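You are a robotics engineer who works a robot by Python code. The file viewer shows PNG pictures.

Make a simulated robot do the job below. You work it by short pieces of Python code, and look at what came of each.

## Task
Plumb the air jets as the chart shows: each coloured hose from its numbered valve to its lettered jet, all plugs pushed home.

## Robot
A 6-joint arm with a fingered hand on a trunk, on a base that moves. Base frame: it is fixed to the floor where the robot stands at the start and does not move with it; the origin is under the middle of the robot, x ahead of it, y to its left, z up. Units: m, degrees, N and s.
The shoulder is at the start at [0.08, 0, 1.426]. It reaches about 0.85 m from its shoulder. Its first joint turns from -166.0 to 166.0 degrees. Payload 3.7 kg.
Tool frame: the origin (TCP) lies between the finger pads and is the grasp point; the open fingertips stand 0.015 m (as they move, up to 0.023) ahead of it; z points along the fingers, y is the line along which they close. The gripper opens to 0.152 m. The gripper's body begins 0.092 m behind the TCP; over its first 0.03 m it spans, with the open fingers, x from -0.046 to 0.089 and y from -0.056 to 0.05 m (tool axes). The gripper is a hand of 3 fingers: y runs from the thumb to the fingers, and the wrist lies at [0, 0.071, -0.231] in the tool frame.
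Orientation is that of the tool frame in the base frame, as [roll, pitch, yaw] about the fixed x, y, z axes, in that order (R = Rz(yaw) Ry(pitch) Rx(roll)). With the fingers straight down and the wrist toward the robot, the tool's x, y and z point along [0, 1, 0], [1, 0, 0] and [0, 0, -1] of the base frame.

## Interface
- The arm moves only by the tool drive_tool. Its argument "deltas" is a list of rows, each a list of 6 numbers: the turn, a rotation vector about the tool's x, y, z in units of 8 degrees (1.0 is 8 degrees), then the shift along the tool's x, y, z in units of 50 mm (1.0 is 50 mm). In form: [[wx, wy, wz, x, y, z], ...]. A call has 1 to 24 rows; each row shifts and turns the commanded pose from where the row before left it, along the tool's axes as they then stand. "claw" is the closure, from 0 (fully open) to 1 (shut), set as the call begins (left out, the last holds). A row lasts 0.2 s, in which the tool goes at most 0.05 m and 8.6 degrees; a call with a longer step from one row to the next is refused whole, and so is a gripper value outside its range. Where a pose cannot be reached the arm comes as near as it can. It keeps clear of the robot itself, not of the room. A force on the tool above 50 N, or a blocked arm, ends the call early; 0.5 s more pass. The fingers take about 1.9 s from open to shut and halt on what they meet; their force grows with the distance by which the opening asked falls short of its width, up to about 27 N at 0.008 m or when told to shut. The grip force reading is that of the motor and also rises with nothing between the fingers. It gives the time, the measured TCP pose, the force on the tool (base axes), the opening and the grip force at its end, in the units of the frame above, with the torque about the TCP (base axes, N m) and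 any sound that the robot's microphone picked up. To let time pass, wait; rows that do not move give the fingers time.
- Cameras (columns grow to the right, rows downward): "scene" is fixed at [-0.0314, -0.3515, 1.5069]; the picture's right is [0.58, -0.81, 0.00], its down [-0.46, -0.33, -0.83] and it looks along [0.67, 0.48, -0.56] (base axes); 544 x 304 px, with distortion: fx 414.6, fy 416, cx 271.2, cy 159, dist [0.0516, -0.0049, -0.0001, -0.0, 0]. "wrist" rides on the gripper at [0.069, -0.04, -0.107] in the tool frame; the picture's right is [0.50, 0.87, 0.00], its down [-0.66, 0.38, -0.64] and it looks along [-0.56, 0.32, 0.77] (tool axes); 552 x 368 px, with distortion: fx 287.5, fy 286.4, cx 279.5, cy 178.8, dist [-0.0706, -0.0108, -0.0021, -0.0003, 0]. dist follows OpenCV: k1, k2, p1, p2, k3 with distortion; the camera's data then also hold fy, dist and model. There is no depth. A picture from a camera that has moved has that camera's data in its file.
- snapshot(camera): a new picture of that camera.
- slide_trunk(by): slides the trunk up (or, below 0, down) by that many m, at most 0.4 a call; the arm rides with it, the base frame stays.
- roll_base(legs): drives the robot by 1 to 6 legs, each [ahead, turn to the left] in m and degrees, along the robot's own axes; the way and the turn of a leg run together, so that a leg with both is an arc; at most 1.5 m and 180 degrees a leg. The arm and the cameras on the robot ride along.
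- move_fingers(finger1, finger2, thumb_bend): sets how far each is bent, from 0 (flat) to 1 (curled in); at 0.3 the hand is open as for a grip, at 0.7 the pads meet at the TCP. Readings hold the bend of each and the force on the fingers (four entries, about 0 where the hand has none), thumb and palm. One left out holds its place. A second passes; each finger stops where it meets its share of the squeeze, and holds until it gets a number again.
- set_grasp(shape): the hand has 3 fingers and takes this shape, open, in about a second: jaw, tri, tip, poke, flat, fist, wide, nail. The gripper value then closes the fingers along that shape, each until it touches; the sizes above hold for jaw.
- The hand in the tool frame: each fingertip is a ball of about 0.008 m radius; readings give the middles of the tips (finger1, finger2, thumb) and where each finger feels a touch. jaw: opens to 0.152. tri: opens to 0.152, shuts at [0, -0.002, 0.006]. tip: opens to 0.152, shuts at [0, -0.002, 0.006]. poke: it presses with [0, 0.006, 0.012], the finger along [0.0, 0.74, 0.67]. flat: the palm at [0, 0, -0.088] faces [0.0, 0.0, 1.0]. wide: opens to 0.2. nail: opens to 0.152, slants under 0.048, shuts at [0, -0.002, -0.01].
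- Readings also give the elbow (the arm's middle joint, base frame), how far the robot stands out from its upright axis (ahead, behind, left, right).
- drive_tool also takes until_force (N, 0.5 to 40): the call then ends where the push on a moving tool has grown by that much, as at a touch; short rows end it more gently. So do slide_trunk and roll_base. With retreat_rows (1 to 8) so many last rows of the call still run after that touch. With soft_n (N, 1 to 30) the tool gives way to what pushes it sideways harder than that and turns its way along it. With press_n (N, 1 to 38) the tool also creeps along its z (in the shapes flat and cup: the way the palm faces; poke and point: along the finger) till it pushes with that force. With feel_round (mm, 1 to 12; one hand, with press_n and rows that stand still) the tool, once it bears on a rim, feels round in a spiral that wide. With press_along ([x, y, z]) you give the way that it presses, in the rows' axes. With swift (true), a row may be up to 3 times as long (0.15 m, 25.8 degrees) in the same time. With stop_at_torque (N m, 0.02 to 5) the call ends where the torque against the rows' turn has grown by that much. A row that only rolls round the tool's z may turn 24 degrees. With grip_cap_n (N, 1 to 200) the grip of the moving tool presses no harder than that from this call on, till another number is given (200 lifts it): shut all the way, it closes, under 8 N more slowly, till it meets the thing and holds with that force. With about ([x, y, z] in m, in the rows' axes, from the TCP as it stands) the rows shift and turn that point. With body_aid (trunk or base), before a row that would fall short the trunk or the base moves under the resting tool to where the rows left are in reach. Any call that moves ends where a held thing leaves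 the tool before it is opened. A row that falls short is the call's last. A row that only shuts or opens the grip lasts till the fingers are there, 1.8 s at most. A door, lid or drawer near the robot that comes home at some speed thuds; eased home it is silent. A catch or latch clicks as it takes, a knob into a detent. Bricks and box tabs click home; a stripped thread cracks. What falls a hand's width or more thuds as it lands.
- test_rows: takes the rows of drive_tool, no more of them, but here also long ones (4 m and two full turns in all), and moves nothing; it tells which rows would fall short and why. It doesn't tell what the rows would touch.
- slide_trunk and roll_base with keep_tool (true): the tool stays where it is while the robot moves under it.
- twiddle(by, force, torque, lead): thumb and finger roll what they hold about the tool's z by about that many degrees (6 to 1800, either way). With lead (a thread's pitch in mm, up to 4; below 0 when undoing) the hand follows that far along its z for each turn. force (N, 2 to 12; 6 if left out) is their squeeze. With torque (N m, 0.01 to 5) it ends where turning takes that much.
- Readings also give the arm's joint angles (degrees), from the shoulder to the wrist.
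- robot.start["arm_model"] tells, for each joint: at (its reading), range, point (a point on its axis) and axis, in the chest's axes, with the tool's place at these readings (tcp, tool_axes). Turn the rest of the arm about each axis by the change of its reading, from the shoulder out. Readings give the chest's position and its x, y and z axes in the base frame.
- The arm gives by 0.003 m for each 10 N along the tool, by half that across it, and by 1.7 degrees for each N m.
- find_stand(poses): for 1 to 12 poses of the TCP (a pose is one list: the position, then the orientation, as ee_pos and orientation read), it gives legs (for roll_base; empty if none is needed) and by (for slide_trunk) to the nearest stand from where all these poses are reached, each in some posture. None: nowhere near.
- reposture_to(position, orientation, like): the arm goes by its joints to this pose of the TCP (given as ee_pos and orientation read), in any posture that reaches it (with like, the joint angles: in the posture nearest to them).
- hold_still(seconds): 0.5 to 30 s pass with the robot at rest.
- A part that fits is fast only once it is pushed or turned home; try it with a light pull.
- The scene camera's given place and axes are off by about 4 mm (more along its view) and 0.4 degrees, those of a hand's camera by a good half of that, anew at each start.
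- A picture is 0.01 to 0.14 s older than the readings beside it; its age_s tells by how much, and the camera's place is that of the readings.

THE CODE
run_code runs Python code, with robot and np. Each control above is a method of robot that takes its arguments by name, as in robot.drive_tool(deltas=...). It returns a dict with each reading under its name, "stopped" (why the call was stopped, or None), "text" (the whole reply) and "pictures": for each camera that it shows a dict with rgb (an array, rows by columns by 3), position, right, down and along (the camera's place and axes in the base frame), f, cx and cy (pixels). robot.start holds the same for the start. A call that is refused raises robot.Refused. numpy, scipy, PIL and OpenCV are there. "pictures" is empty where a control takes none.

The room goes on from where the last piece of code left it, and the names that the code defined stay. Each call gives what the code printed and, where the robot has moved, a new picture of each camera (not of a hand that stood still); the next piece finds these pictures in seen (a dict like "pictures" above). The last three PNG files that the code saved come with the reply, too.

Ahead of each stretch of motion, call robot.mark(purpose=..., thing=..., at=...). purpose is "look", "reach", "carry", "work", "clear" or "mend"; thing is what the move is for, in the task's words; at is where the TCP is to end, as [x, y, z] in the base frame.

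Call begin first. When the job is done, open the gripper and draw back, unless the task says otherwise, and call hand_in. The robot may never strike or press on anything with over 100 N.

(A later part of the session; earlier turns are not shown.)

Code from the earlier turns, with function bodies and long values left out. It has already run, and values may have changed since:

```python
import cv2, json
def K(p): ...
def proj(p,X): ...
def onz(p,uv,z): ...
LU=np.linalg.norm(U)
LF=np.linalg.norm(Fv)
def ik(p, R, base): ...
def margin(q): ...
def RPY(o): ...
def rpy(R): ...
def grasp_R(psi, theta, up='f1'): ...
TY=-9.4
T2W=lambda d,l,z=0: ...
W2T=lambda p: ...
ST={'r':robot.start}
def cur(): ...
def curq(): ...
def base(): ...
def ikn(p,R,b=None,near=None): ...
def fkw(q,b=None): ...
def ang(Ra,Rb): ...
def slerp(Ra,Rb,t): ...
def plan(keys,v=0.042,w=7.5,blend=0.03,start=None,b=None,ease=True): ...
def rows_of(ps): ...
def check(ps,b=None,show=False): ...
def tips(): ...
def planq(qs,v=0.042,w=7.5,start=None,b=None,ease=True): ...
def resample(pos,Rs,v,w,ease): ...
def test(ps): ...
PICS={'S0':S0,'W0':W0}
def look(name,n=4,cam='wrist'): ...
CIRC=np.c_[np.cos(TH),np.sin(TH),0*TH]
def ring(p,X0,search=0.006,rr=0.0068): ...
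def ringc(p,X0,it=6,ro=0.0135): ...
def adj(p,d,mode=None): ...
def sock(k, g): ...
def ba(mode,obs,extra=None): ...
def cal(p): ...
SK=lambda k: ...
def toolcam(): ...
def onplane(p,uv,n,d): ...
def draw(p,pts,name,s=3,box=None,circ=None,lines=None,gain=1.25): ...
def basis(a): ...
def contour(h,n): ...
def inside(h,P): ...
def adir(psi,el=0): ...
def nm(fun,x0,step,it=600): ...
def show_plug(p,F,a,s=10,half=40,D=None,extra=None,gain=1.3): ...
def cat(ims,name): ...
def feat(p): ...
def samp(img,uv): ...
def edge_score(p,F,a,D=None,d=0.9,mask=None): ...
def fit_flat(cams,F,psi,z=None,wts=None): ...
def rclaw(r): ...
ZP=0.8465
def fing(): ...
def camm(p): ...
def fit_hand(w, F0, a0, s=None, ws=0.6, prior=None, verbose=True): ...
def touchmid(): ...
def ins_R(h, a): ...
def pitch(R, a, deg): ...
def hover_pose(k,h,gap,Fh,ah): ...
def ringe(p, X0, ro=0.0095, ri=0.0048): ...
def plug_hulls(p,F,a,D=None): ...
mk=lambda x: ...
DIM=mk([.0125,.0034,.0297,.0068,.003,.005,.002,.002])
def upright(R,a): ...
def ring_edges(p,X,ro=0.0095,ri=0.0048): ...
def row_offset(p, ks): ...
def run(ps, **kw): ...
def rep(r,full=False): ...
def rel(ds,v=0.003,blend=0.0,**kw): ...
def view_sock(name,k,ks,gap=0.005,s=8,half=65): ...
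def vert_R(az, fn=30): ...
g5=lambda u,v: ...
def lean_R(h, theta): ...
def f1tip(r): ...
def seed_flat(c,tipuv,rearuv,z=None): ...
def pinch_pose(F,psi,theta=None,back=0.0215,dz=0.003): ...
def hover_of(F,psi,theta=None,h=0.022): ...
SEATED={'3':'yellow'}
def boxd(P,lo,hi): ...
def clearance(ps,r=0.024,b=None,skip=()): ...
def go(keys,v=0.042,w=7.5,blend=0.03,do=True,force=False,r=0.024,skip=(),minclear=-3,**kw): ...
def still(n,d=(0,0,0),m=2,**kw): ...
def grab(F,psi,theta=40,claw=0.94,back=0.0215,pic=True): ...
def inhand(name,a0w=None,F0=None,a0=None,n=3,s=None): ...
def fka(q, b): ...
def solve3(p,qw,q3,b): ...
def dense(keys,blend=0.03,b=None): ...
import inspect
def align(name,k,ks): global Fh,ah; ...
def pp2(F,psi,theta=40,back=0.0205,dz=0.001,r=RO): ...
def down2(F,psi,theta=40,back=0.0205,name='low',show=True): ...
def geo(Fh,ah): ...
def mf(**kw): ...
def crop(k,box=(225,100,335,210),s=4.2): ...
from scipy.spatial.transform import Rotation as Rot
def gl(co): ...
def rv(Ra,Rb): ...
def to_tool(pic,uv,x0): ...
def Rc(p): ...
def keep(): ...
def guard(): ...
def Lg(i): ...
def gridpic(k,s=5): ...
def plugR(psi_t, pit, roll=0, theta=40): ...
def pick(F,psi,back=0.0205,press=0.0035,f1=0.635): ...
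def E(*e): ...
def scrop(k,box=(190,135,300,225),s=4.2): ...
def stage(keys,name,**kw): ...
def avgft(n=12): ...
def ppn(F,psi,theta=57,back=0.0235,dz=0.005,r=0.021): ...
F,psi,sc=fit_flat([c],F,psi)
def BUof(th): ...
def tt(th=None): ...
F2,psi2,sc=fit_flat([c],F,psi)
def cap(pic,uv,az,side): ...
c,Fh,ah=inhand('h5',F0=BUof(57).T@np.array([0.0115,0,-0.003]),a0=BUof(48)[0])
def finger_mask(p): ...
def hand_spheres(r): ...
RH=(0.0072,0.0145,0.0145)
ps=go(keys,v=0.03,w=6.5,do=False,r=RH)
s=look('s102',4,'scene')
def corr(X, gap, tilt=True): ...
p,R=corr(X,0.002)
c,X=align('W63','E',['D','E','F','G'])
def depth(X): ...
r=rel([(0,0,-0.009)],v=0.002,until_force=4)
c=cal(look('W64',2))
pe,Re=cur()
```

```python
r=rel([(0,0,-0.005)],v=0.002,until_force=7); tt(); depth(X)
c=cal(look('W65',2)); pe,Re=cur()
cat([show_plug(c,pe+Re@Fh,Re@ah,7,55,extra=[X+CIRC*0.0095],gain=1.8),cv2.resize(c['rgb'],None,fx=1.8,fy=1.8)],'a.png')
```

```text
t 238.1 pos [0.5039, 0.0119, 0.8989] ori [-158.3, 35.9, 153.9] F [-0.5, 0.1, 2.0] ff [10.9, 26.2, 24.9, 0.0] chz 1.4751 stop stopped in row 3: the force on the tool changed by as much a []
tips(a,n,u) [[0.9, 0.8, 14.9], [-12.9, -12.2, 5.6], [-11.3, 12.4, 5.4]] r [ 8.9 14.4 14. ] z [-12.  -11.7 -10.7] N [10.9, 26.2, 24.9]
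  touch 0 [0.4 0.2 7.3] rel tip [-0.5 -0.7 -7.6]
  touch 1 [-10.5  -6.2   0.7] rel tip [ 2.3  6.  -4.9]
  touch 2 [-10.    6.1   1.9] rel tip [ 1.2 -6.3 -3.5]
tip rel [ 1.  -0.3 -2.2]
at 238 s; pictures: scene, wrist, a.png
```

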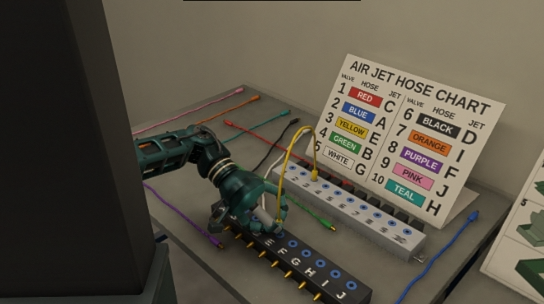

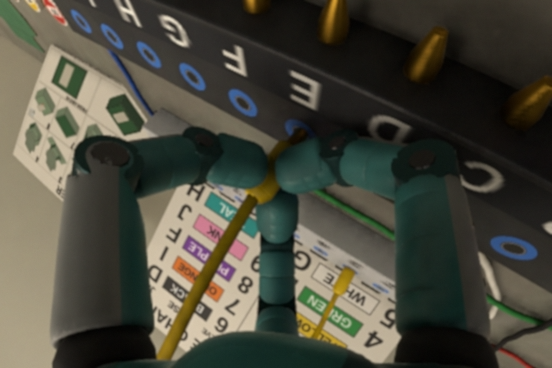

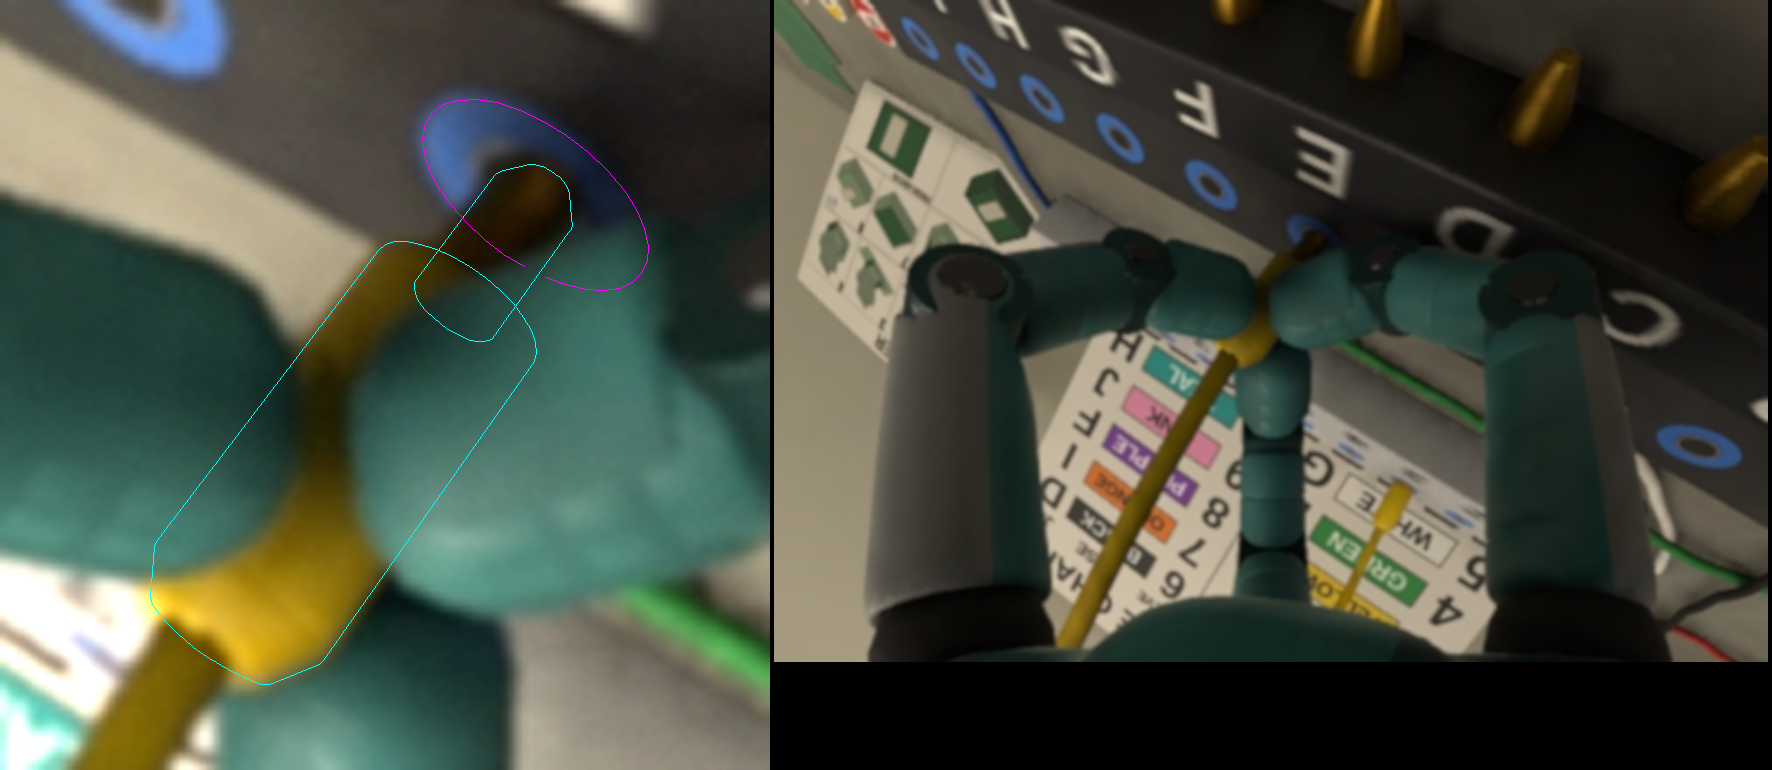

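```python
c=cal(look('W66',10))
def zoom(k,box,s=12,g=0.55):
    im=PICS[k]['rgb'][box[1]:box[3],box[0]:box[2]].astype(np.float32); im=np.clip(255*(im/160.)**g,0,255).astype(np.uint8)
    return cv2.resize(im,None,fx=s,fy=s,interpolation=cv2.INTER_CUBIC)
keep()
cat([zoom('W63',(270,108,325,165),11),zoom('W66',(270,108,325,165),11),zoom('W17',(245,110,300,167),11)],'a.png')
x,v=row_offset(c,['E','F','G','H']); print(np.round(x*1e3,1),v)
print(ST['r']['text']); print(np.round((ST['cmd'][0]-cur()[0])*1e3,1))
```

```text
[ 0.4  0.3 -0.4] 1.8940616851847152
time_s: 238.1
ee_pos: [0.5039, 0.0119, 0.8989]
orientation: [-158.3, 35.9, 153.9]
force: [-0.5, 0.1, 2.0]
wrist_torque: [0.0, -0.01, -0.01]
grip_width: 0.011
finger_force: 27.3
shape: nail
bend: [0.75, 0.73, 0.58]
finger forces: [10.9, 26.2, 0.1, 0.0, 24.9, 0.0]
fingertips: [[0.0081, 0.0037, -0.012], [-0.0128, 0.0067, -0.0117], [0.0006, -0.014, -0.0107]]
touch: [[0.0038, 0.002, -0.0059], [-0.0104, 0.0011, -0.0063], [-0.0033, -0.009, -0.0071]]
joint angles: [42.4, -17.5, 0.0, 96.0, -67.3, -88.0, -39.0]
elbow: [0.2261, 0.2199, 1.1387]
joints allow a turn about the tool's z of: [250.0, -90.0]
trunk travel left (down, up): [-0.835, 0.005]
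robot x, y, heading: [0.2286, 0.1678, 36.3]
stands out: [0.268, 0.268, 0.304, 0.312]
chest position: [0.2273, 0.1684, 1.4751]
chest axes: [[0.8047, 0.5936, 0.0001], [-0.5936, 0.8047, -0.0002], [-0.0002, 0.0001, 1.0]]
stopped in row 3: the force on the tool changed by as much as was asked; the commanded pose now lies on the row's line, as far along as the tool got
[ 1.9 -0.2  0. ]
at 238 s; pictures: a.png
```

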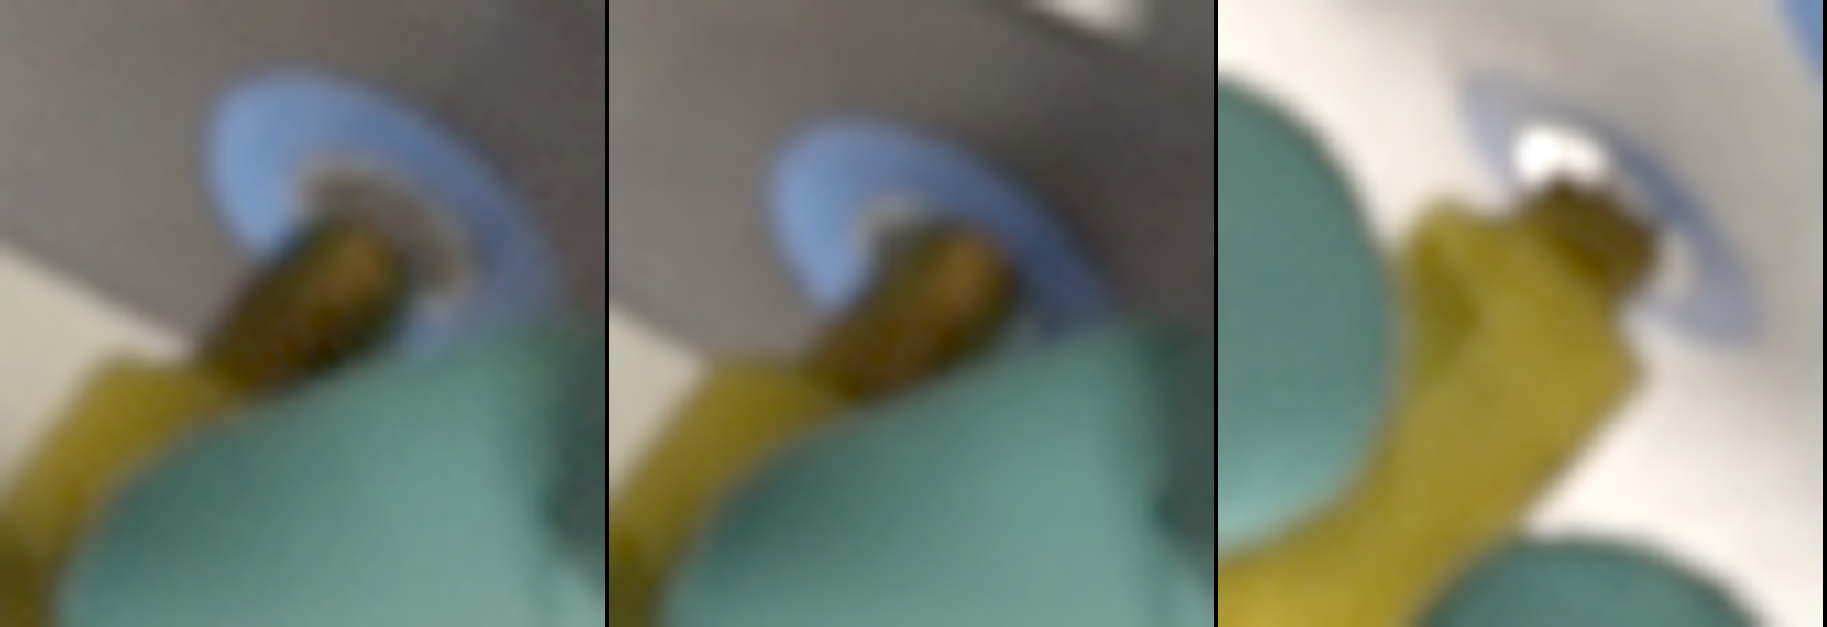

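```python
X=SK('E')+x; pe,Re=cur()
for hgt in (0.0025,0.0035):
    P=onz(c,(302.6,132.8),X[2]+hgt); P=np.array(P).ravel(); print(hgt,'tip centre rel ring mm',np.round((P-X)*1e3,1))
Tm_=pe+Re@(Fh+ah*(DIM['lb']-0.003)); print('model',np.round((Tm_-X)*1e3,1),proj(c,Tm_),'ring px',proj(c,X))
vd=X-c['position']; print('view dir',np.round(vd/np.linalg.norm(vd),2),round(np.linalg.norm(vd),4))
im=zoom('W66',(270,108,325,165),14)
def dz(im,P,col,box=(270,108),s=14):
    uv=np.array(proj(c,P)).reshape(-1,2); q=((uv-box+0.5)*s).astype(np.int32)
    if len(q)==1: cv2.circle(im,tuple(map(int,q[0])),3,col,-1)
    else: cv2.polylines(im,[q],True,col,1)
dz(im,X+CIRC*0.0095,(255,0,255)); dz(im,X+CIRC*0.0045,(255,0,255)); dz(im,Tm_,(0,255,255)); dz(im,P,(255,0,0))
cat([im],'a.png')
```

```text
0.0025 tip centre rel ring mm [-5.   3.5  2.5]
0.0035 tip centre rel ring mm [-6.5  4.3  3.5]
model [-0.2  0.8  1.9] [299.4667 136.0283] ring px [300.1605 133.1266]
view dir [ 0.77 -0.4  -0.5 ] 0.1487
at 238 s; pictures: a.png
```

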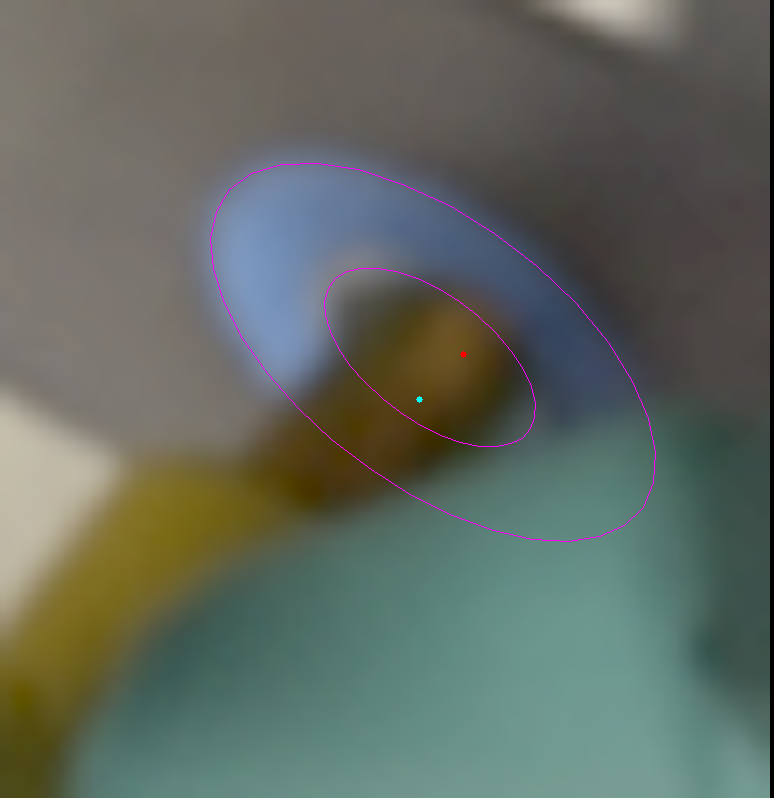

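```python
vh=vd.copy(); vh[2]=0; vh/=np.linalg.norm(vh)
tipw=X-vh*0.0035+np.cross([0,0,1],vh)*0.0005
Ch=Fh-ah*0.0226; th_=Re.T@(tipw-pe); print('old tip',np.round((Fh+ah*DIM['lb'])*1e3,1),'new',np.round(th_*1e3,1),'len',np.linalg.norm(th_-Ch),'px',proj(c,tipw))
ah=(th_-Ch)/np.linalg.norm(th_-Ch); Fh=th_-ah*DIM['lb']; geo(Fh,ah); print(Re@ah)
p0_,R0_=ST['cmd']; p,R=corr(X,0.0012,tilt=False)
r=run([(p0_,R0_),(p0_+[0,0,0.0015],R0_),(p+[0,0,0.0003],R),(p,R)]); depth(X)
r=rel([(0,0,-0.008)],v=0.002,until_force=5); tt(); depth(X)
look('W67',6); cat([zoom('W66',(270,108,325,165),11),zoom('W67',(270,108,325,165),11)],'a.png')
```

```text
old tip [13.5  8.  19.4] new [15.2  7.  16.9] len 0.034127592798821216 px [303.0848 130.9053]
tips (along,lat,up) mm: [[-13.4, 0.4, 15.2], [-26.2, -10.3, 2.2], [-22.2, 13.9, 4.7]] theta 45.6
[-0.0899  0.0348 -0.9953]
t 239.2 pos [0.5074, 0.0101, 0.9005] ori [-158.4, 36.0, 153.8] F [0.5, 0.2, 0.8] ff [2.7, 21.0, 20.5, 0.0] chz 1.4752 stop  []
tip rel [0.7 0.3 1.6]
t 240.9 pos [0.5063, 0.0111, 0.8961] ori [-158.4, 36.0, 153.8] F [0.8, -0.1, -0.6] ff [9.8, 25.1, 24.5, 0.0] chz 1.4752 stop stopped in row 5: the force on the tool changed by as much a []
tips(a,n,u) [[1.5, -0.1, 15.3], [-12.9, -12.2, 5.6], [-12.7, 12.2, 6.2]] r [ 9.6 14.4 14.2] z [-12.  -11.7 -12.1] N [9.8, 25.1, 24.5]
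  touch 0 [0.1 1.  7.9] rel tip [-1.4  1.2 -7.3]
  touch 1 [-10.6  -5.4   1.2] rel tip [ 2.3  6.8 -4.4]
  touch 2 [-10.5   6.2   2.5] rel tip [ 2.2 -6.  -3.7]
tip rel [-0.4  1.3 -2.8]
at 241 s; pictures: scene, wrist, a.png
```

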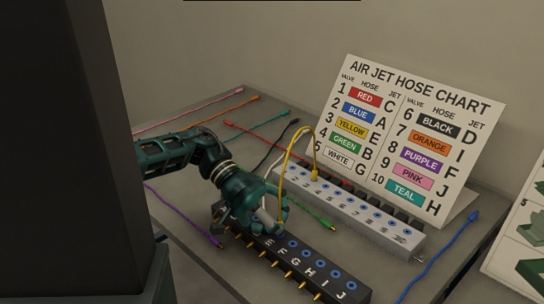

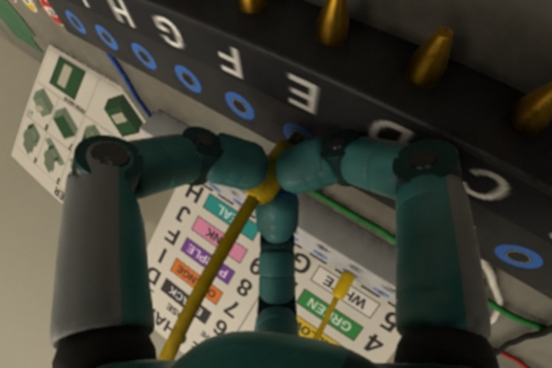

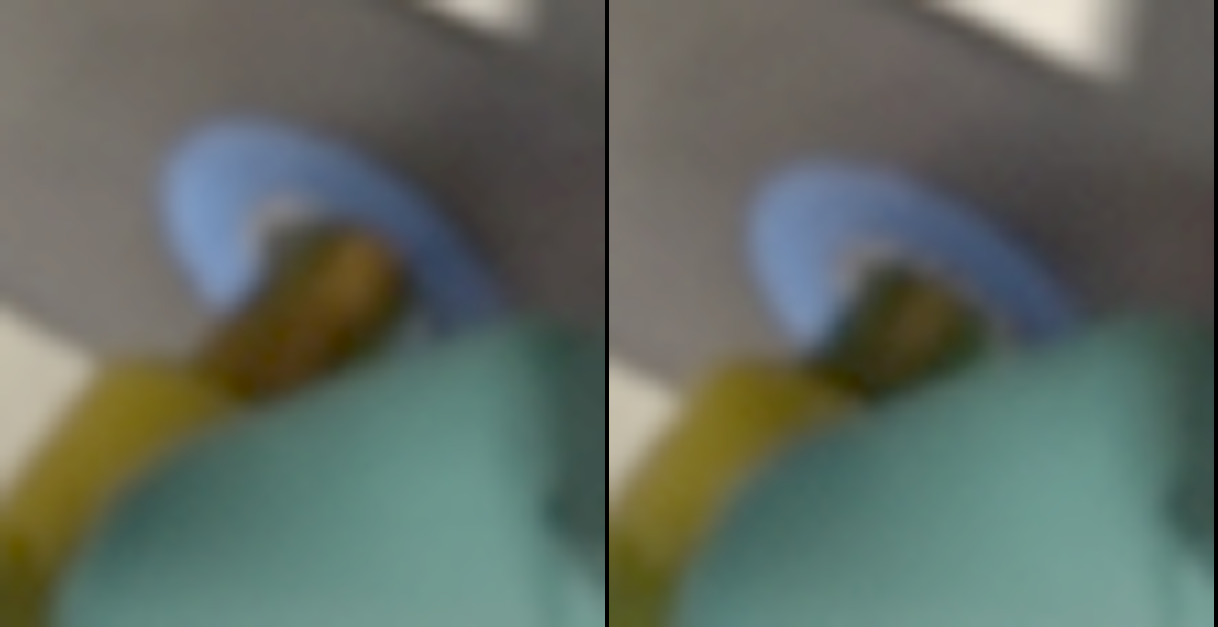

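```python
NH=np.array([0.5,-0.866,0.0])
def pivot_target(X,dth,dz):
    pe,Re=cur(); pc,Rc_=ST['cmd']; Ch=Fh-ah*0.0222
    ax=np.cross(ah,[0,0,1.]); ax=NH*np.sign(ax@NH)
    a2=Rot.from_rotvec(ax*np.radians(dth)).apply(ah); R2=upright(Re,a2)
    Cw=pe+Re@Ch; C2=np.array([X[0],X[1],Cw[2]+dz]); p2=C2-R2@Ch
    return pc+(p2-pe),R2@Re.T@Rc_,a2,Ch
keep()
c=cal(PICS['W67']); x,v=row_offset(c,['E','F','G','H']); X=SK('E')+x; print(np.round(x*1e3,1)); depth(X)
p,R,a2,Ch=pivot_target(X,17,-0.003)
ps=go([(p,R)],w=3.5,v=0.004,do=False,r=RH,minclear=-8)
r=run(ps); tt()
ah=a2; Fh=Ch+ah*0.0222; depth(X)
c=cal(look('W68',4)); pe,Re=cur()
cat([show_plug(c,pe+Re@Fh,Re@ah,7,55,extra=[X+CIRC*0.0095],gain=1.8),cv2.resize(c['rgb'],None,fx=1.8,fy=1.8)],'a.png')
```

```text
[0.  1.8 1.1]
tip rel [-0.  -0.2 -4.3]
rows 6 margin 29 maxstep 4 minJ6 83 end [ 54. -16. 102. -55. -83. -57.] | every row is in reach | {'jets': (5, 'f1')}
t 242.6 pos [0.5045, 0.0125, 0.8949] ori [-170.1, 27.5, 147.6] F [0.8, -3.8, 2.6] ff [6.5, 26.9, 26.4, 0.1] chz 1.4751 stop  []
tips(a,n,u) [[0.4, -0.1, 14.2], [-11.8, -12.3, 5.8], [-12.7, 12.2, 6.2]] r [ 8.  14.  14.2] z [-11.7 -11.3 -12.1] N [6.5, 26.9, 26.4]
  touch 0 [-0.5  1.1  7.2] rel tip [-0.8  1.2 -7. ]
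  touch 1 [-10.9  -6.6   2.1] rel tip [ 0.9  5.7 -3.7]
  touch 2 [-10.6   5.9   2.8] rel tip [ 2.1 -6.3 -3.4]
tip rel [ 1.8 -2.5 -6. ]
at 243 s; pictures: scene, wrist, a.png
```

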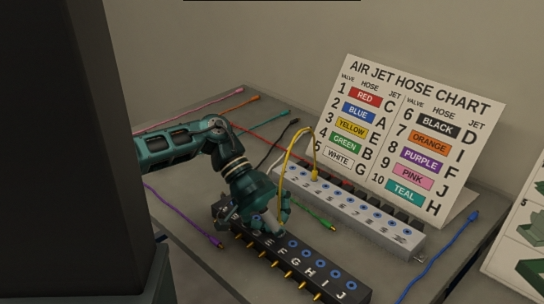

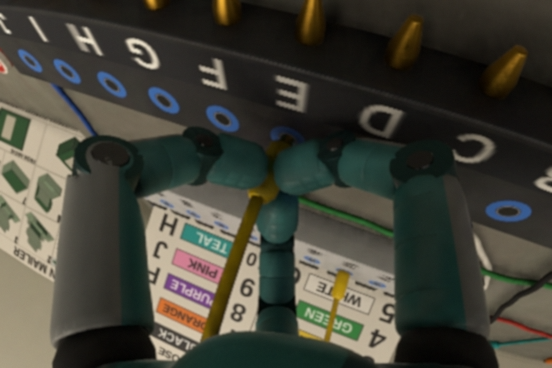

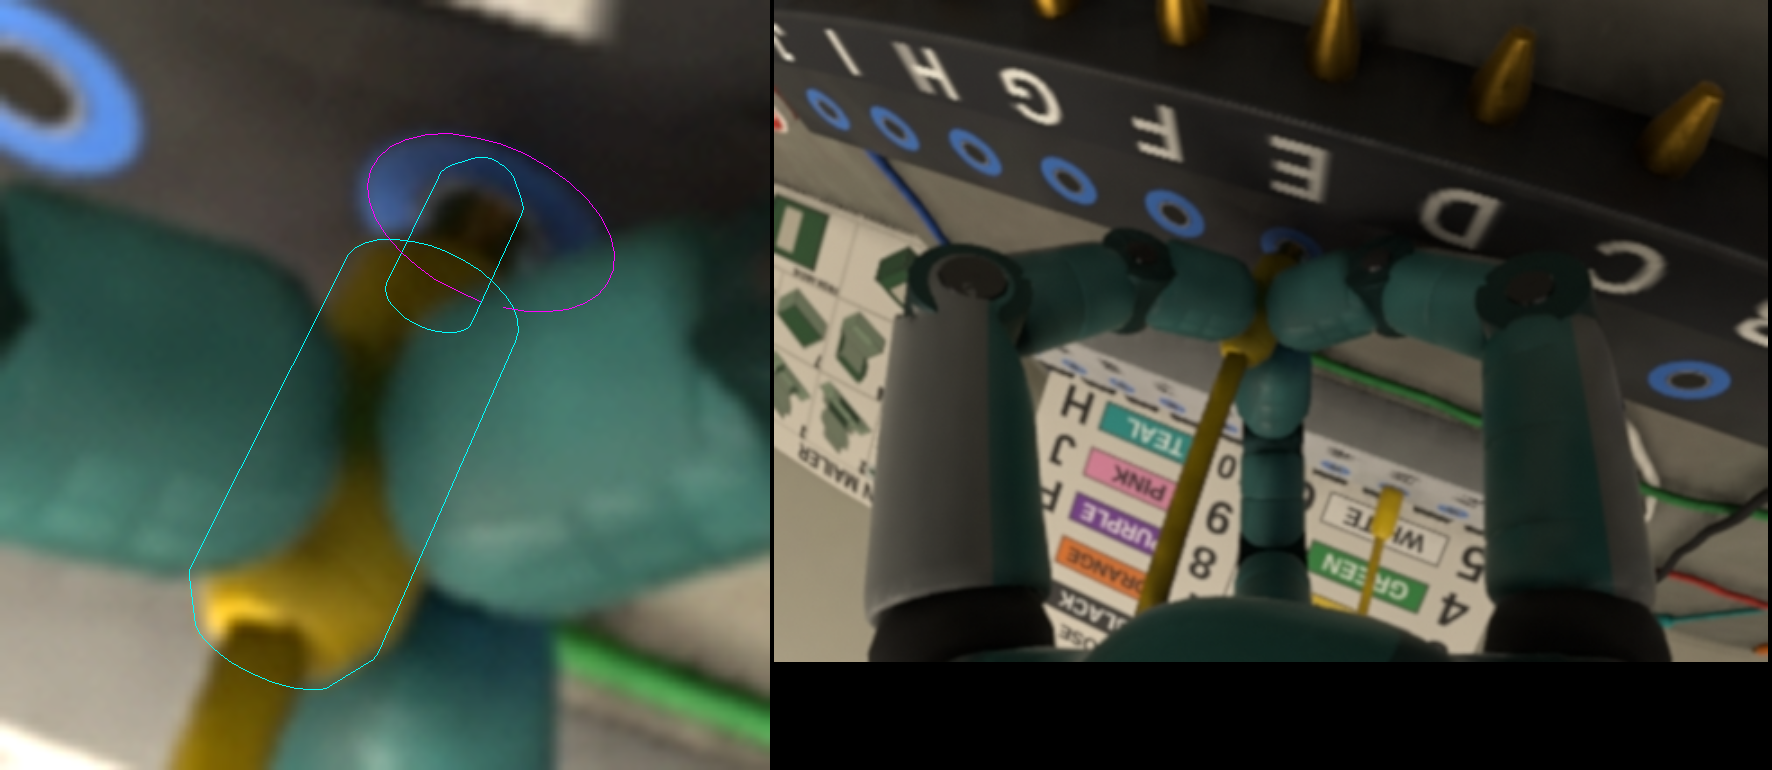

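```python
r=rel([(0,0,-0.017)],v=0.002,until_force=20); tt(); depth(X); print(r['text'].split('\n')[-2:])
c=cal(look('W69',4)); pe,Re=cur()
cat([show_plug(c,pe+Re@Fh,Re@ah,7,55,extra=[X+CIRC*0.0095],gain=1.8),cv2.resize(c['rgb'],None,fx=1.8,fy=1.8)],'a.png')
```

```text
t 244.8 pos [0.5061, 0.0138, 0.8835] ori [-170.2, 27.9, 147.6] F [0.5, -1.5, 19.5] ff [23.6, 24.0, 24.8, 0.1] chz 1.4745 stop  ['heard: snap']
tips(a,n,u) [[-5.7, -0.1, 17.7], [-12.3, -13.4, 5.8], [-12.1, 13.8, 4.8]] r [ 4.9 15.2 15.7] z [-17.9 -11.6 -10.6] N [23.6, 24.0, 24.8]
  touch 0 [-8.9  0.4 10.3] rel tip [-3.3  0.5 -7.4]
  touch 1 [-9.7 -5.6  0.9] rel tip [ 2.7  7.8 -5. ]
  touch 2 [-9.6  5.5 -0. ] rel tip [ 2.5 -8.3 -4.8]
tip rel [  3.6  -1.2 -17.4]
['chest axes: [[0.8047, 0.5937, 0.0003], [-0.5937, 0.8047, -0.0012], [-0.001, 0.0008, 1.0]]', 'heard: snap']
at 245 s; pictures: scene, wrist, a.png
```

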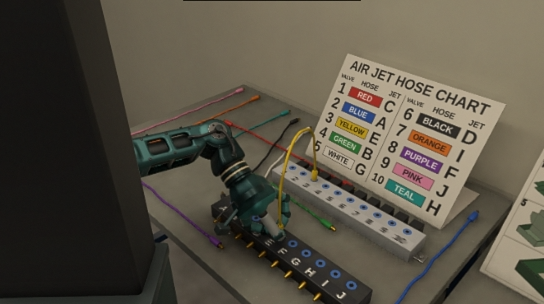

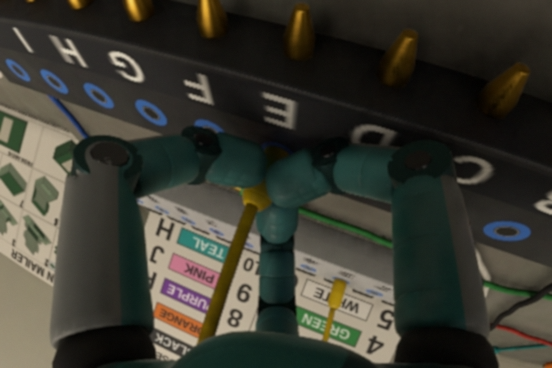

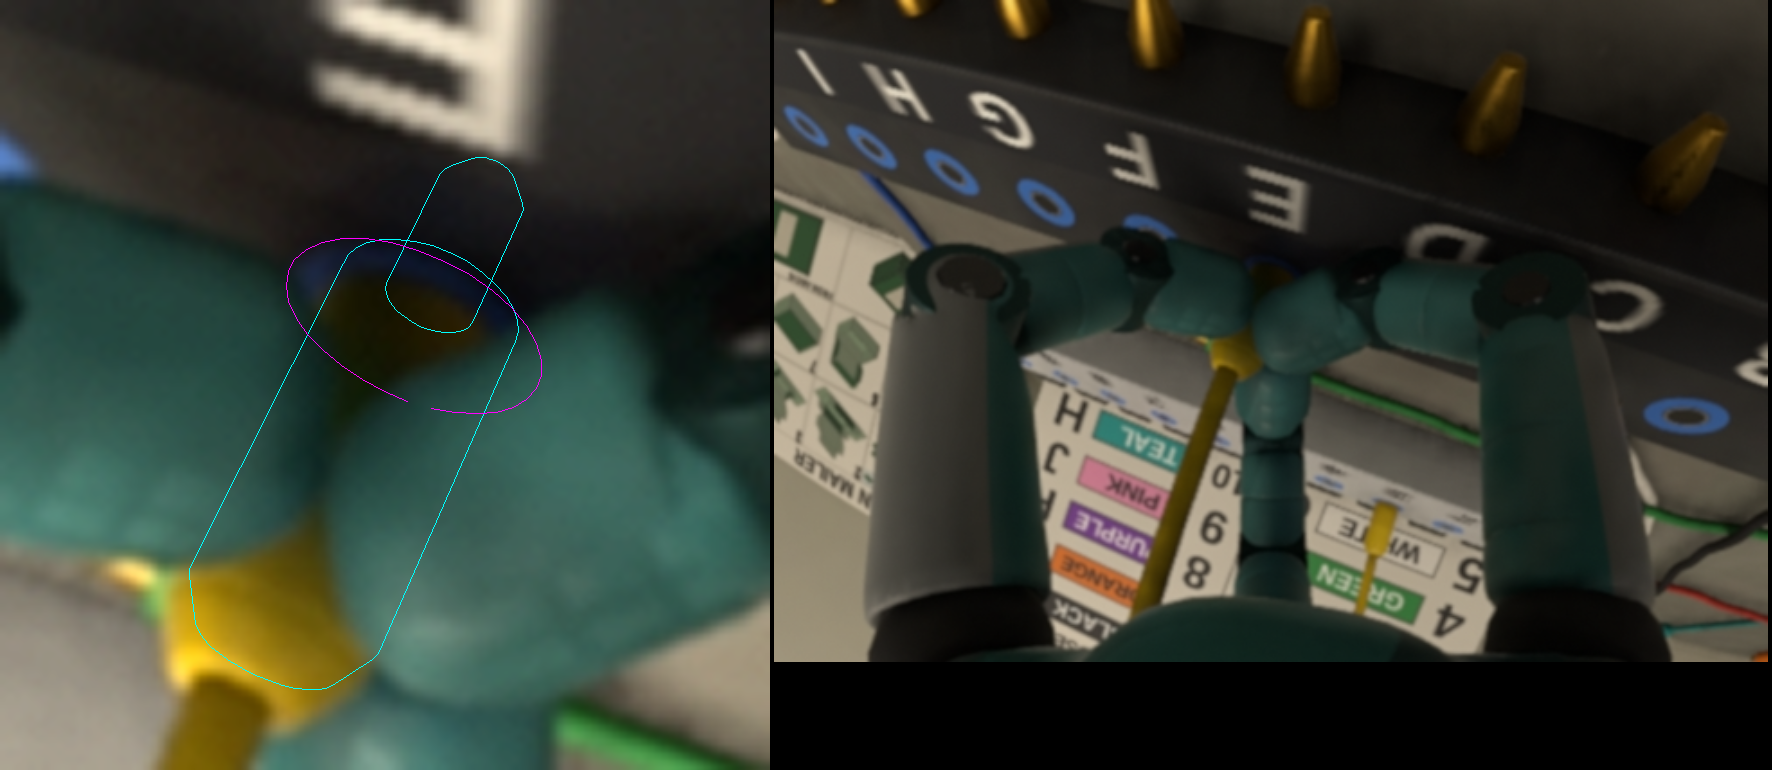

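```python
SEATED['E']='yellow'
pc,Rc_=ST['cmd']; pe,Re=cur(); ud=adir(130+TY)
robot.mark(purpose='clear',thing='yellow hose',at=list(map(float,pe+ud*0.06+[0,0,0.06])))
r=rel([(0,0,0.007)],v=0.004)
pc,Rc_=ST['cmd']
r=run([(pc,Rc_),(pc+[0,0,0.001],Rc_),(pc+[0,0,0.002],Rc_),(pc+[0,0,0.003],Rc_)],claw=0.81); tt()
r=go([(pc+ud*0.02+[0,0,0.02],Rc_),(pc+ud*0.045+[0,0,0.06],Rc_)],v=0.025,minclear=-12,skip=('E',))
s=look('s103',4,'scene'); cat([cv2.resize(s['rgb'][80:304,120:440],None,fx=4.5,fy=4.5,interpolation=cv2.INTER_CUBIC)],'b.png')
```

```text
t 245.5 pos [0.5042, 0.013, 0.8839] ori [-170.2, 27.5, 147.6] F [0.2, -4.5, 1.8] ff [15.2, 20.8, 19.9, 0.0] chz 1.4741 stop  []
t 246.6 pos [0.5041, 0.0143, 0.8866] ori [-170.1, 27.5, 147.7] F [1.0, -1.7, 4.4] ff [4.9, 0.0, 0.0, 0.0] chz 1.4733 stop  []
tips(a,n,u) [[2.8, -0.5, 19.7], [-14.8, -20.0, 1.7], [-15.1, 19.0, 2.9]] r [13.1 23.1 22. ] z [-15.   -9.5 -10.6] N [4.9, 0.0, 0.0]
  touch 0 [28.1  0.9 30. ] rel tip [25.3  1.4 10.2]
rows 5 margin 18 maxstep 4 minJ6 82 end [ 43. -23. 118. -55. -97. -58.] | every row is in reach | {'table': (37, 'f1'), 'jets': (1, 'f1')}
t 248.0 pos [0.4812, 0.0538, 0.9411] ori [-170.1, 27.4, 147.7] F [0.5, 0.4, 0.1] ff [0.1, 0.0, 0.0, 0.0] chz 1.4732 stop  []
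at 248 s; pictures: scene, wrist, b.png
```

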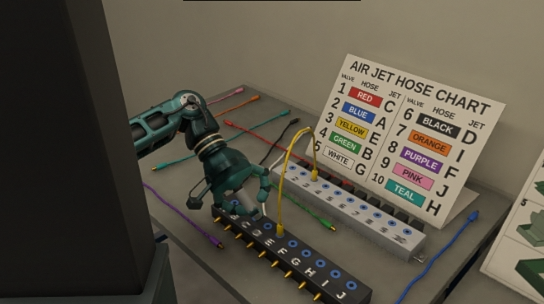

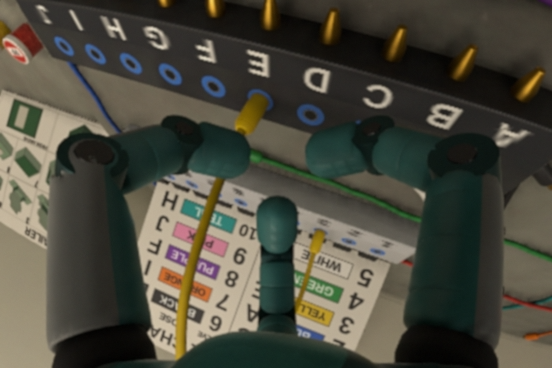

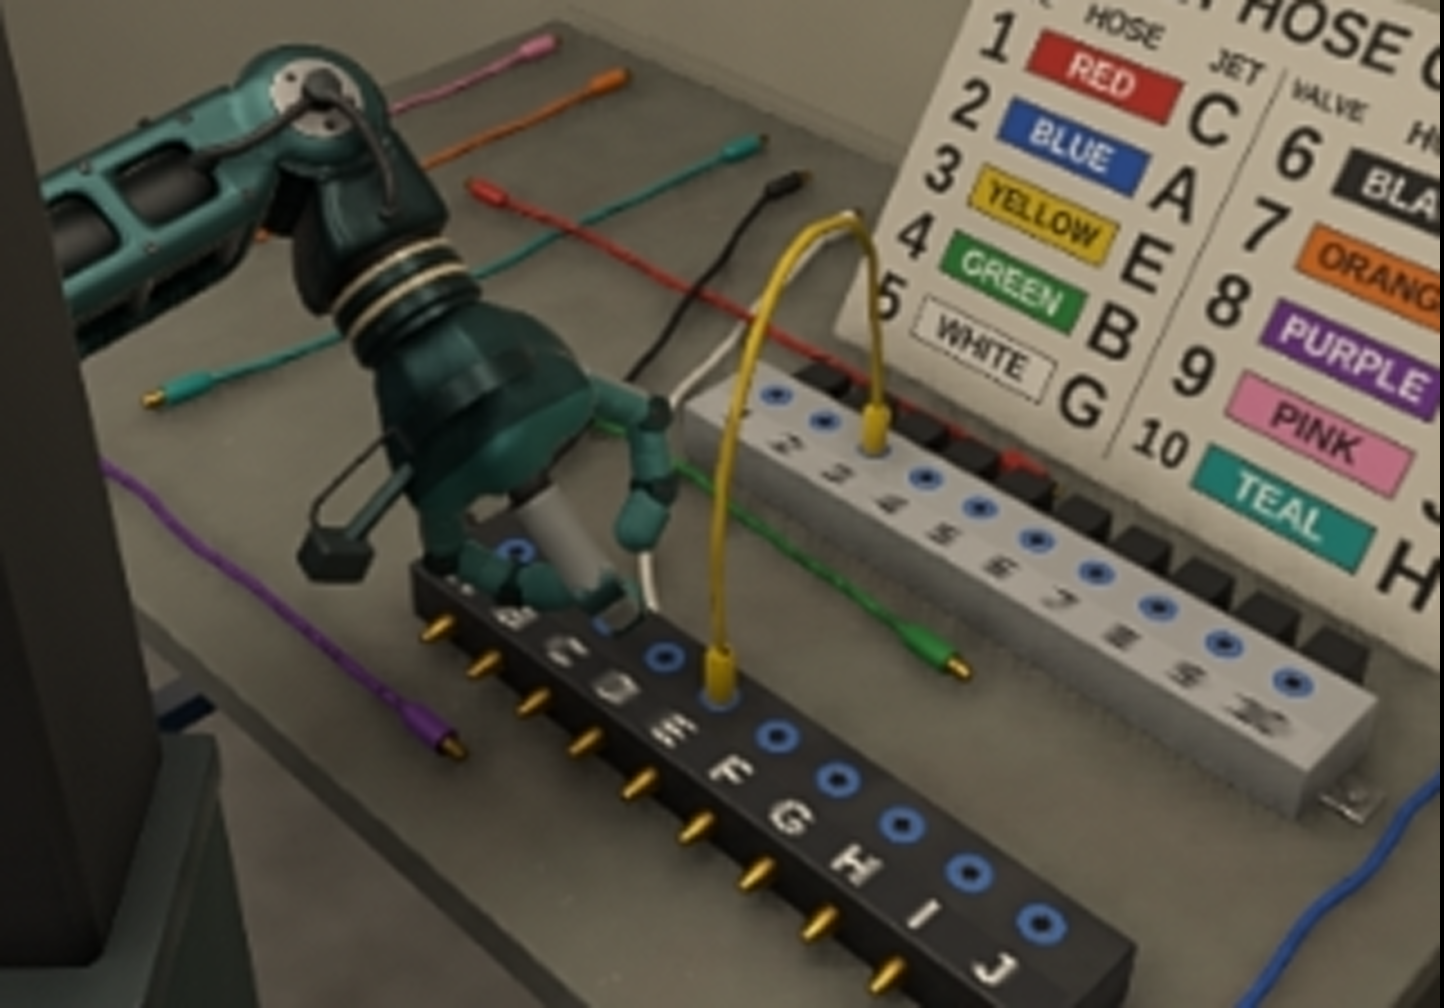

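```python
guard(); print(LU, LF)
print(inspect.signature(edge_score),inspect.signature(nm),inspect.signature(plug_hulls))
res={}
for k,F_,ps_ in (('W61',F2,psi2),('W60',F,psi),('W59',F,psi),('W58',T2W(0.5566,0.4067,ZP),74+TY),('W50',T2W(0.5629,0.4141,ZP),71.7+TY),('w100',T2W(0.5629,0.4141,ZP),71.7+TY),('N1',T2W(0.5542,0.4047,ZP),76.3+TY)):
    c=camm(PICS[k]); o_=np.array(c['position']); s_=''
    F1,p1,sc=fit_flat([c],F_,ps_)
    for dz_ in (-0.004,-0.002,0,0.002,0.004,0.006,0.008):
        M_=F1-adir(p1)*0.009; M2=o_+(M_-o_)*(ZP+dz_-o_[2])/(ZP-o_[2]); Fz,pz,sz=fit_flat([c],M2+adir(p1)*0.009,p1,z=ZP+dz_); s_+=' %.3f'%sz
    print(k,round(np.linalg.norm(F1-o_),3),s_)
```

```text
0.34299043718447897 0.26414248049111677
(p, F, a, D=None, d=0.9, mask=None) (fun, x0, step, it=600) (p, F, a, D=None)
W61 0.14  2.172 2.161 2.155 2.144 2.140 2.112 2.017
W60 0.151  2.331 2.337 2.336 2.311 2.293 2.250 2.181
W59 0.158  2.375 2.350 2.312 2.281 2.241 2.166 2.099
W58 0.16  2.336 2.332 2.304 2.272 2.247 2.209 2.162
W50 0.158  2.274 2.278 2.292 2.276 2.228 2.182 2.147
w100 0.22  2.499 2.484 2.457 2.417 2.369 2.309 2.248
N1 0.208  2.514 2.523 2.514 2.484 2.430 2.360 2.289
at 248 s; pictures: none, as the robot has not moved
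```

```python
C57=BUof(57).T@np.array([-0.0101,0,0.0018])
def held_axis(x):
    # x: back, theta, n-tilt, seat n, seat u
    B=BUof(x[1]); a_=B[0]*np.cos(np.radians(x[2]))+B[1]*np.sin(np.radians(x[2])); C_=C57+B[1]*x[3]+B[2]*x[4]
    return C_+a_*x[0],a_,C_
def fit_held(c,th0=46.5,sth=1.2,x0=None,verbose=True):
    pe,Re=c['ee']
    def fun(x):
        F_,a_,_=held_axis(x)
        return -edge_score(c,pe+Re@F_,Re@a_)+0.01*(((x[1]-th0)/sth)**2+(x[2]/6)**2+(x[3]/0.0008)**2+(x[4]/0.0006)**2+((x[0]-0.022)/0.004)**2)
    best=[]
    for b_ in (0.019,0.022,0.025):
        for n_ in (-4,1,6):
            x,v=nm(fun,np.array([b_,th0,n_,0,0]),np.array([0.001,1.0,2.0,0.0005,0.0005]),150); best.append((v,x))
    best.sort(key=lambda t:t[0]); x,v=nm(fun,best[0][1],np.array([0.0004,0.5,1.0,0.0003,0.0003]),300)
    F_,a_,C_=held_axis(x)
    if verbose: print('back %.1f theta %.1f ntilt %.1f seat %.1f %.1f sc %.2f tip'%(x[0]*1e3,x[1],x[2],x[3]*1e3,x[4]*1e3,-v),np.round((F_+a_*DIM['lb'])*1e3,1))
    return F_,a_,C_
keep()
ims=[]
for k in ('h5','W62','W63','W66'):
    c=camm(PICS[k]); F_,a_,C_=fit_held(c); pe,Re=c['ee']; ims.append(show_plug(c,pe+Re@F_,Re@a_,5,45,gain=1.7))
cat(ims,'a.png')
```

```text
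back 22.0 theta 46.6 ntilt 1.9 seat -0.8 0.1 sc 2.26 tip [15.5  8.5 16.6]
back 22.1 theta 43.9 ntilt 2.7 seat -1.3 -0.1 sc 1.93 tip [14.4  7.9 18. ]
back 22.0 theta 45.3 ntilt 4.2 seat -1.5 -0.2 sc 1.88 tip [15.1  7.5 17.3]
back 22.0 theta 44.8 ntilt 3.6 seat -1.3 0.2 sc 2.06 tip [15.1  7.7 17.2]
at 248 s; pictures: a.png
```

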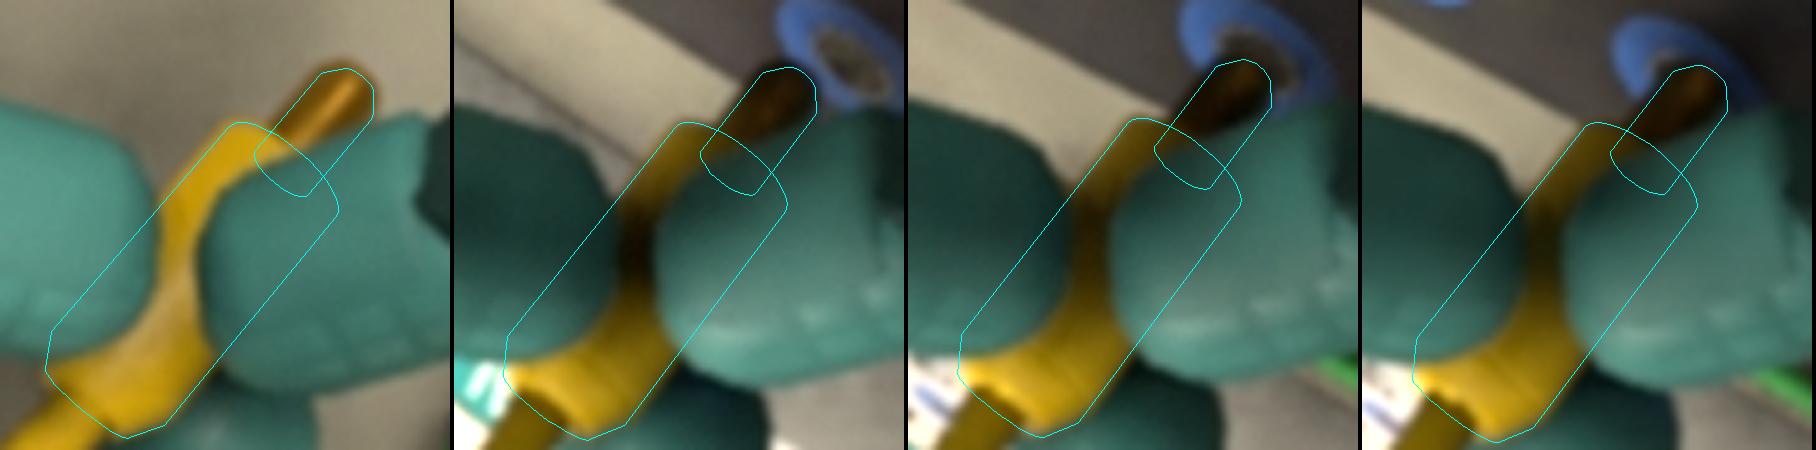

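```python
Fn,an,Cn=held_axis(np.array([0.022,46.3,2,-0.001,0]))
def ins_poses(k,h,Fh_=None,ah_=None):
    Fh_=Fn if Fh_ is None else Fh_; ah_=an if ah_ is None else ah_
    p1,R1=hover_pose(k,h,0.005,Fh_,ah_); C_=Fh_-ah_*0.022
    a2=BUof(28)[0]; R2=upright(R1,a2); p2=SK(k)+[0,0,0.022]-R2@C_
    return [(p1+[0,0,0.03],R1),(p1,R1),(p2,R2)]
def qmarg(p,R,b):
    q=ikn(p,R,b)
    if q is None: return -99,None
    m=margin(q); back=LU*np.sin(np.radians(-q[1]))*np.cos(np.radians(q[0])); side=abs(LU*np.sin(np.radians(q[1]))*np.sin(np.radians(q[0])))
    if side<0.14: m=min(m,(0.092-back)*200)
    m=min(m,q[2]-12,abs(q[4])-10 if False else 99)
    return m,q
def tb(d,l,hd,cz): 
    w_=T2W(d,l,0); return (w_[0],w_[1],hd+TY,cz)
def legs_ok(d,l): return min(np.hypot(d-0.40,l+0.153),np.hypot(d-0.39,l-0.67))
keep()
b0=base(); bt=W2T(np.array([b0[0],b0[1],0])); hd=b0[2]-TY; print(np.round(bt,3),hd)
SS=(-0.2,-0.1,0,0.09,0.18)
def line(s,cz=1.474): return tb(bt[0]+s*np.cos(np.radians(hd)),bt[1]+s*np.sin(np.radians(hd)),hd,cz)
print([round(legs_ok(bt[0]+s*np.cos(np.radians(hd)),bt[1]+s*np.sin(np.radians(hd))),3) for s in SS])
def table(items,czs=(1.474,1.38,1.28)):
    print('%-10s'%'',' | '.join(' '.join('%5.2f'%s for s in SS) for cz in czs))
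    for nm_,P in items:
        print('%-10s'%nm_,' | '.join(' '.join('%5.0f'%min(qmarg(p_,R_,line(s,cz))[0] for p_,R_ in P) for s in SS) for cz in czs))
items=[('%s/%d'%(k,h),ins_poses(k,h)) for k in (1,2,4,5,6,7,8,9,10) for h in (135,180,225)]+[('%s/%d'%(k,h),ins_poses(k,h)) for k in 'ABCDFGHIJ' for h in (135,225)]
table(items)
```

```text
[0.198 0.202 0.   ] 45.814942321362174
[np.float64(0.402), np.float64(0.393), np.float64(0.409), np.float64(0.424), np.float64(0.345)]
           -0.20 -0.10  0.00  0.09  0.18 | -0.20 -0.10  0.00  0.09  0.18 | -0.20 -0.10  0.00  0.09  0.18
1/135        -99   -99    14    18     9 |   -99     6     7    10     8 |   -99    -1    -2     1     8
1/180        -99    28    13     6    12 |    42    26    12     5    12 |    33    29    15     7     2
1/225         -6     4    -5    17    19 |    26     4    -7     1    17 |    29    18     3    -6    -3
2/135        -99   -99    18    19    10 |   -99     9    11    15     9 |   -99     1     1     5    12
2/180        -99    26    13    10     3 |    41    24    12     9    15 |    35    27    15     9     5
2/225         15     1     6    18    17 |    12    -6    -7     7    18 |    23    11    -2    -8    -1
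4/135        -99   -99    28    18    14 |   -99    16    19    17    14 |    10     7     9    15    15
4/180         18    23    16    16     9 |    35    22    15    16    -3 |    37    24    17    14    13
4/225         -5     7    19    16    10 |    -5    -5     4    17    12 |    10    -1    -8    -2     5
5/135        -99   -99    28    19    16 |   -99    20    24    18    16 |    12    10    13    19    17
5/180         22    23    17    -2     1 |    33    22    17    18    -7 |    35    24    18    18     9
5/225         14    17    18    13     6 |    -6    -4    10    15     8 |     3    -6    -6     2     7
6/135        -99   -99    27    20    18 |   -99    24    26    19    18 |    15    13    17    21    18
6/180         24    23    18    -5    -8 |    32    22    18    13    -7 |    33    24    19    18     5
6/225        -99    23    17    11   -99 |    -6     3    15    12     4 |    -3    -7    -2     6     4
7/135        -99   -99    27    20    18 |   -99    28    25    20    18 |    17    17    21    21    19
7/180         23    23    19     2     0 |    31    22    19     4    -5 |    32    24    19    17     2
7/225        -99     8     7   -99   -99 |    -2     9    15    13    30 |    -8    -5     3    10    18
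8/135        -99   -99    26    21    18 |   -99    32    25    20    18 |    20    21    26    21    18
8/180         19    23    -6     6     8 |    30    22    19    -3    -6 |    31    23    19    13    -2
8/225        -99   -99   -99   -99   -99 |     6    15    25    32   -99 |    -8    -0     7    15    25
9/135        -99   -99    26    21    17 |   -99    34    25    20    17 |    24    25    26    21    17
9/180         11    23    -6    -6     5 |    29    22    16    -6    -5 |    30    23    18     8    -6
9/225        -99   -99   -99   -99   -99 |    14    22    28   -99   -99 |    -3     5    13    21    17
10/135       -99   -99    24    20    15 |   -99    33    24    20    15 |    27    29    25    20    15
10/180       -99    22    12     4   -99 |    28    22     6    -7     0 |    29    22    17     4    -6
10/225       -99   -99   -99   -99   -99 |     5    13   -99   -99   -99 |     3    11    19    24   -99
A/135         -2    -8    -8   -12   -26 |   -13   -15   -15   -15   -31 |   -19   -20   -18   -17   -31
A/225          5     1    31    21     6 |     4    -6    12    14    -0 |     7     0    -4    -0    -4
B/135         -2    -4    -1   -15    24 |   -10   -10    -8   -18    13 |   -17   -16   -11   -16    -8
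B/225         -1    -5    27    20     8 |     5     1    20    14     1 |     8    -4     0     4    -2
C/135          1     1    -3   -12    27 |    -7    -5    -5   -15    14 |   -14   -11    -4   -14    -8
C/225          8    11    23    20     9 |    -3    -4    23    13     3 |    10    -6     0     4    -1
D/135          4     8    -4     7    33 |    -3     1    -6    16    16 |   -10    -6    -3    -5    -5
D/225         -3    15    24    18     5 |    -8     5    23    13     4 |     5    -7     1     5     0
F/135         14     8     4    18    27 |     7     7     2    18    22 |    -2     5     2    -1     3
F/225         13    19    16     6   -99 |    -3    16    18    10    -3 |    -7    -4     3     6    -5
G/135         20     8     9    21    24 |    12     7     9    21    25 |     3    10     4     2     8
G/225         18    18    12    -1   -99 |     3    19    14     4   -10 |    -7    -1     6     2   -10
H/135         19    10    14    21    21 |    17     9    14    21    21 |     7    12     6     7    14
H/225         18    15     6   -99   -99 |     9    16    10    -2   -17 |    -7     1     7    -3   -15
I/135         18    13    18    20    15 |    17    12    18    20    17 |    12    14     9    12    14
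I/225         17    11    -1   -99   -99 |    14    13     5    -8   -99 |    -4     4     3    -8   -13
J/135         19    15    19    18     5 |    18    15    19    18    13 |    16    16    14    16    10
J/225         15     7   -99   -99   -99 |    16    10    -1   -99   -99 |    -0     7    -1    -6   -99
at 248 s; pictures: none, as the robot has not moved
```

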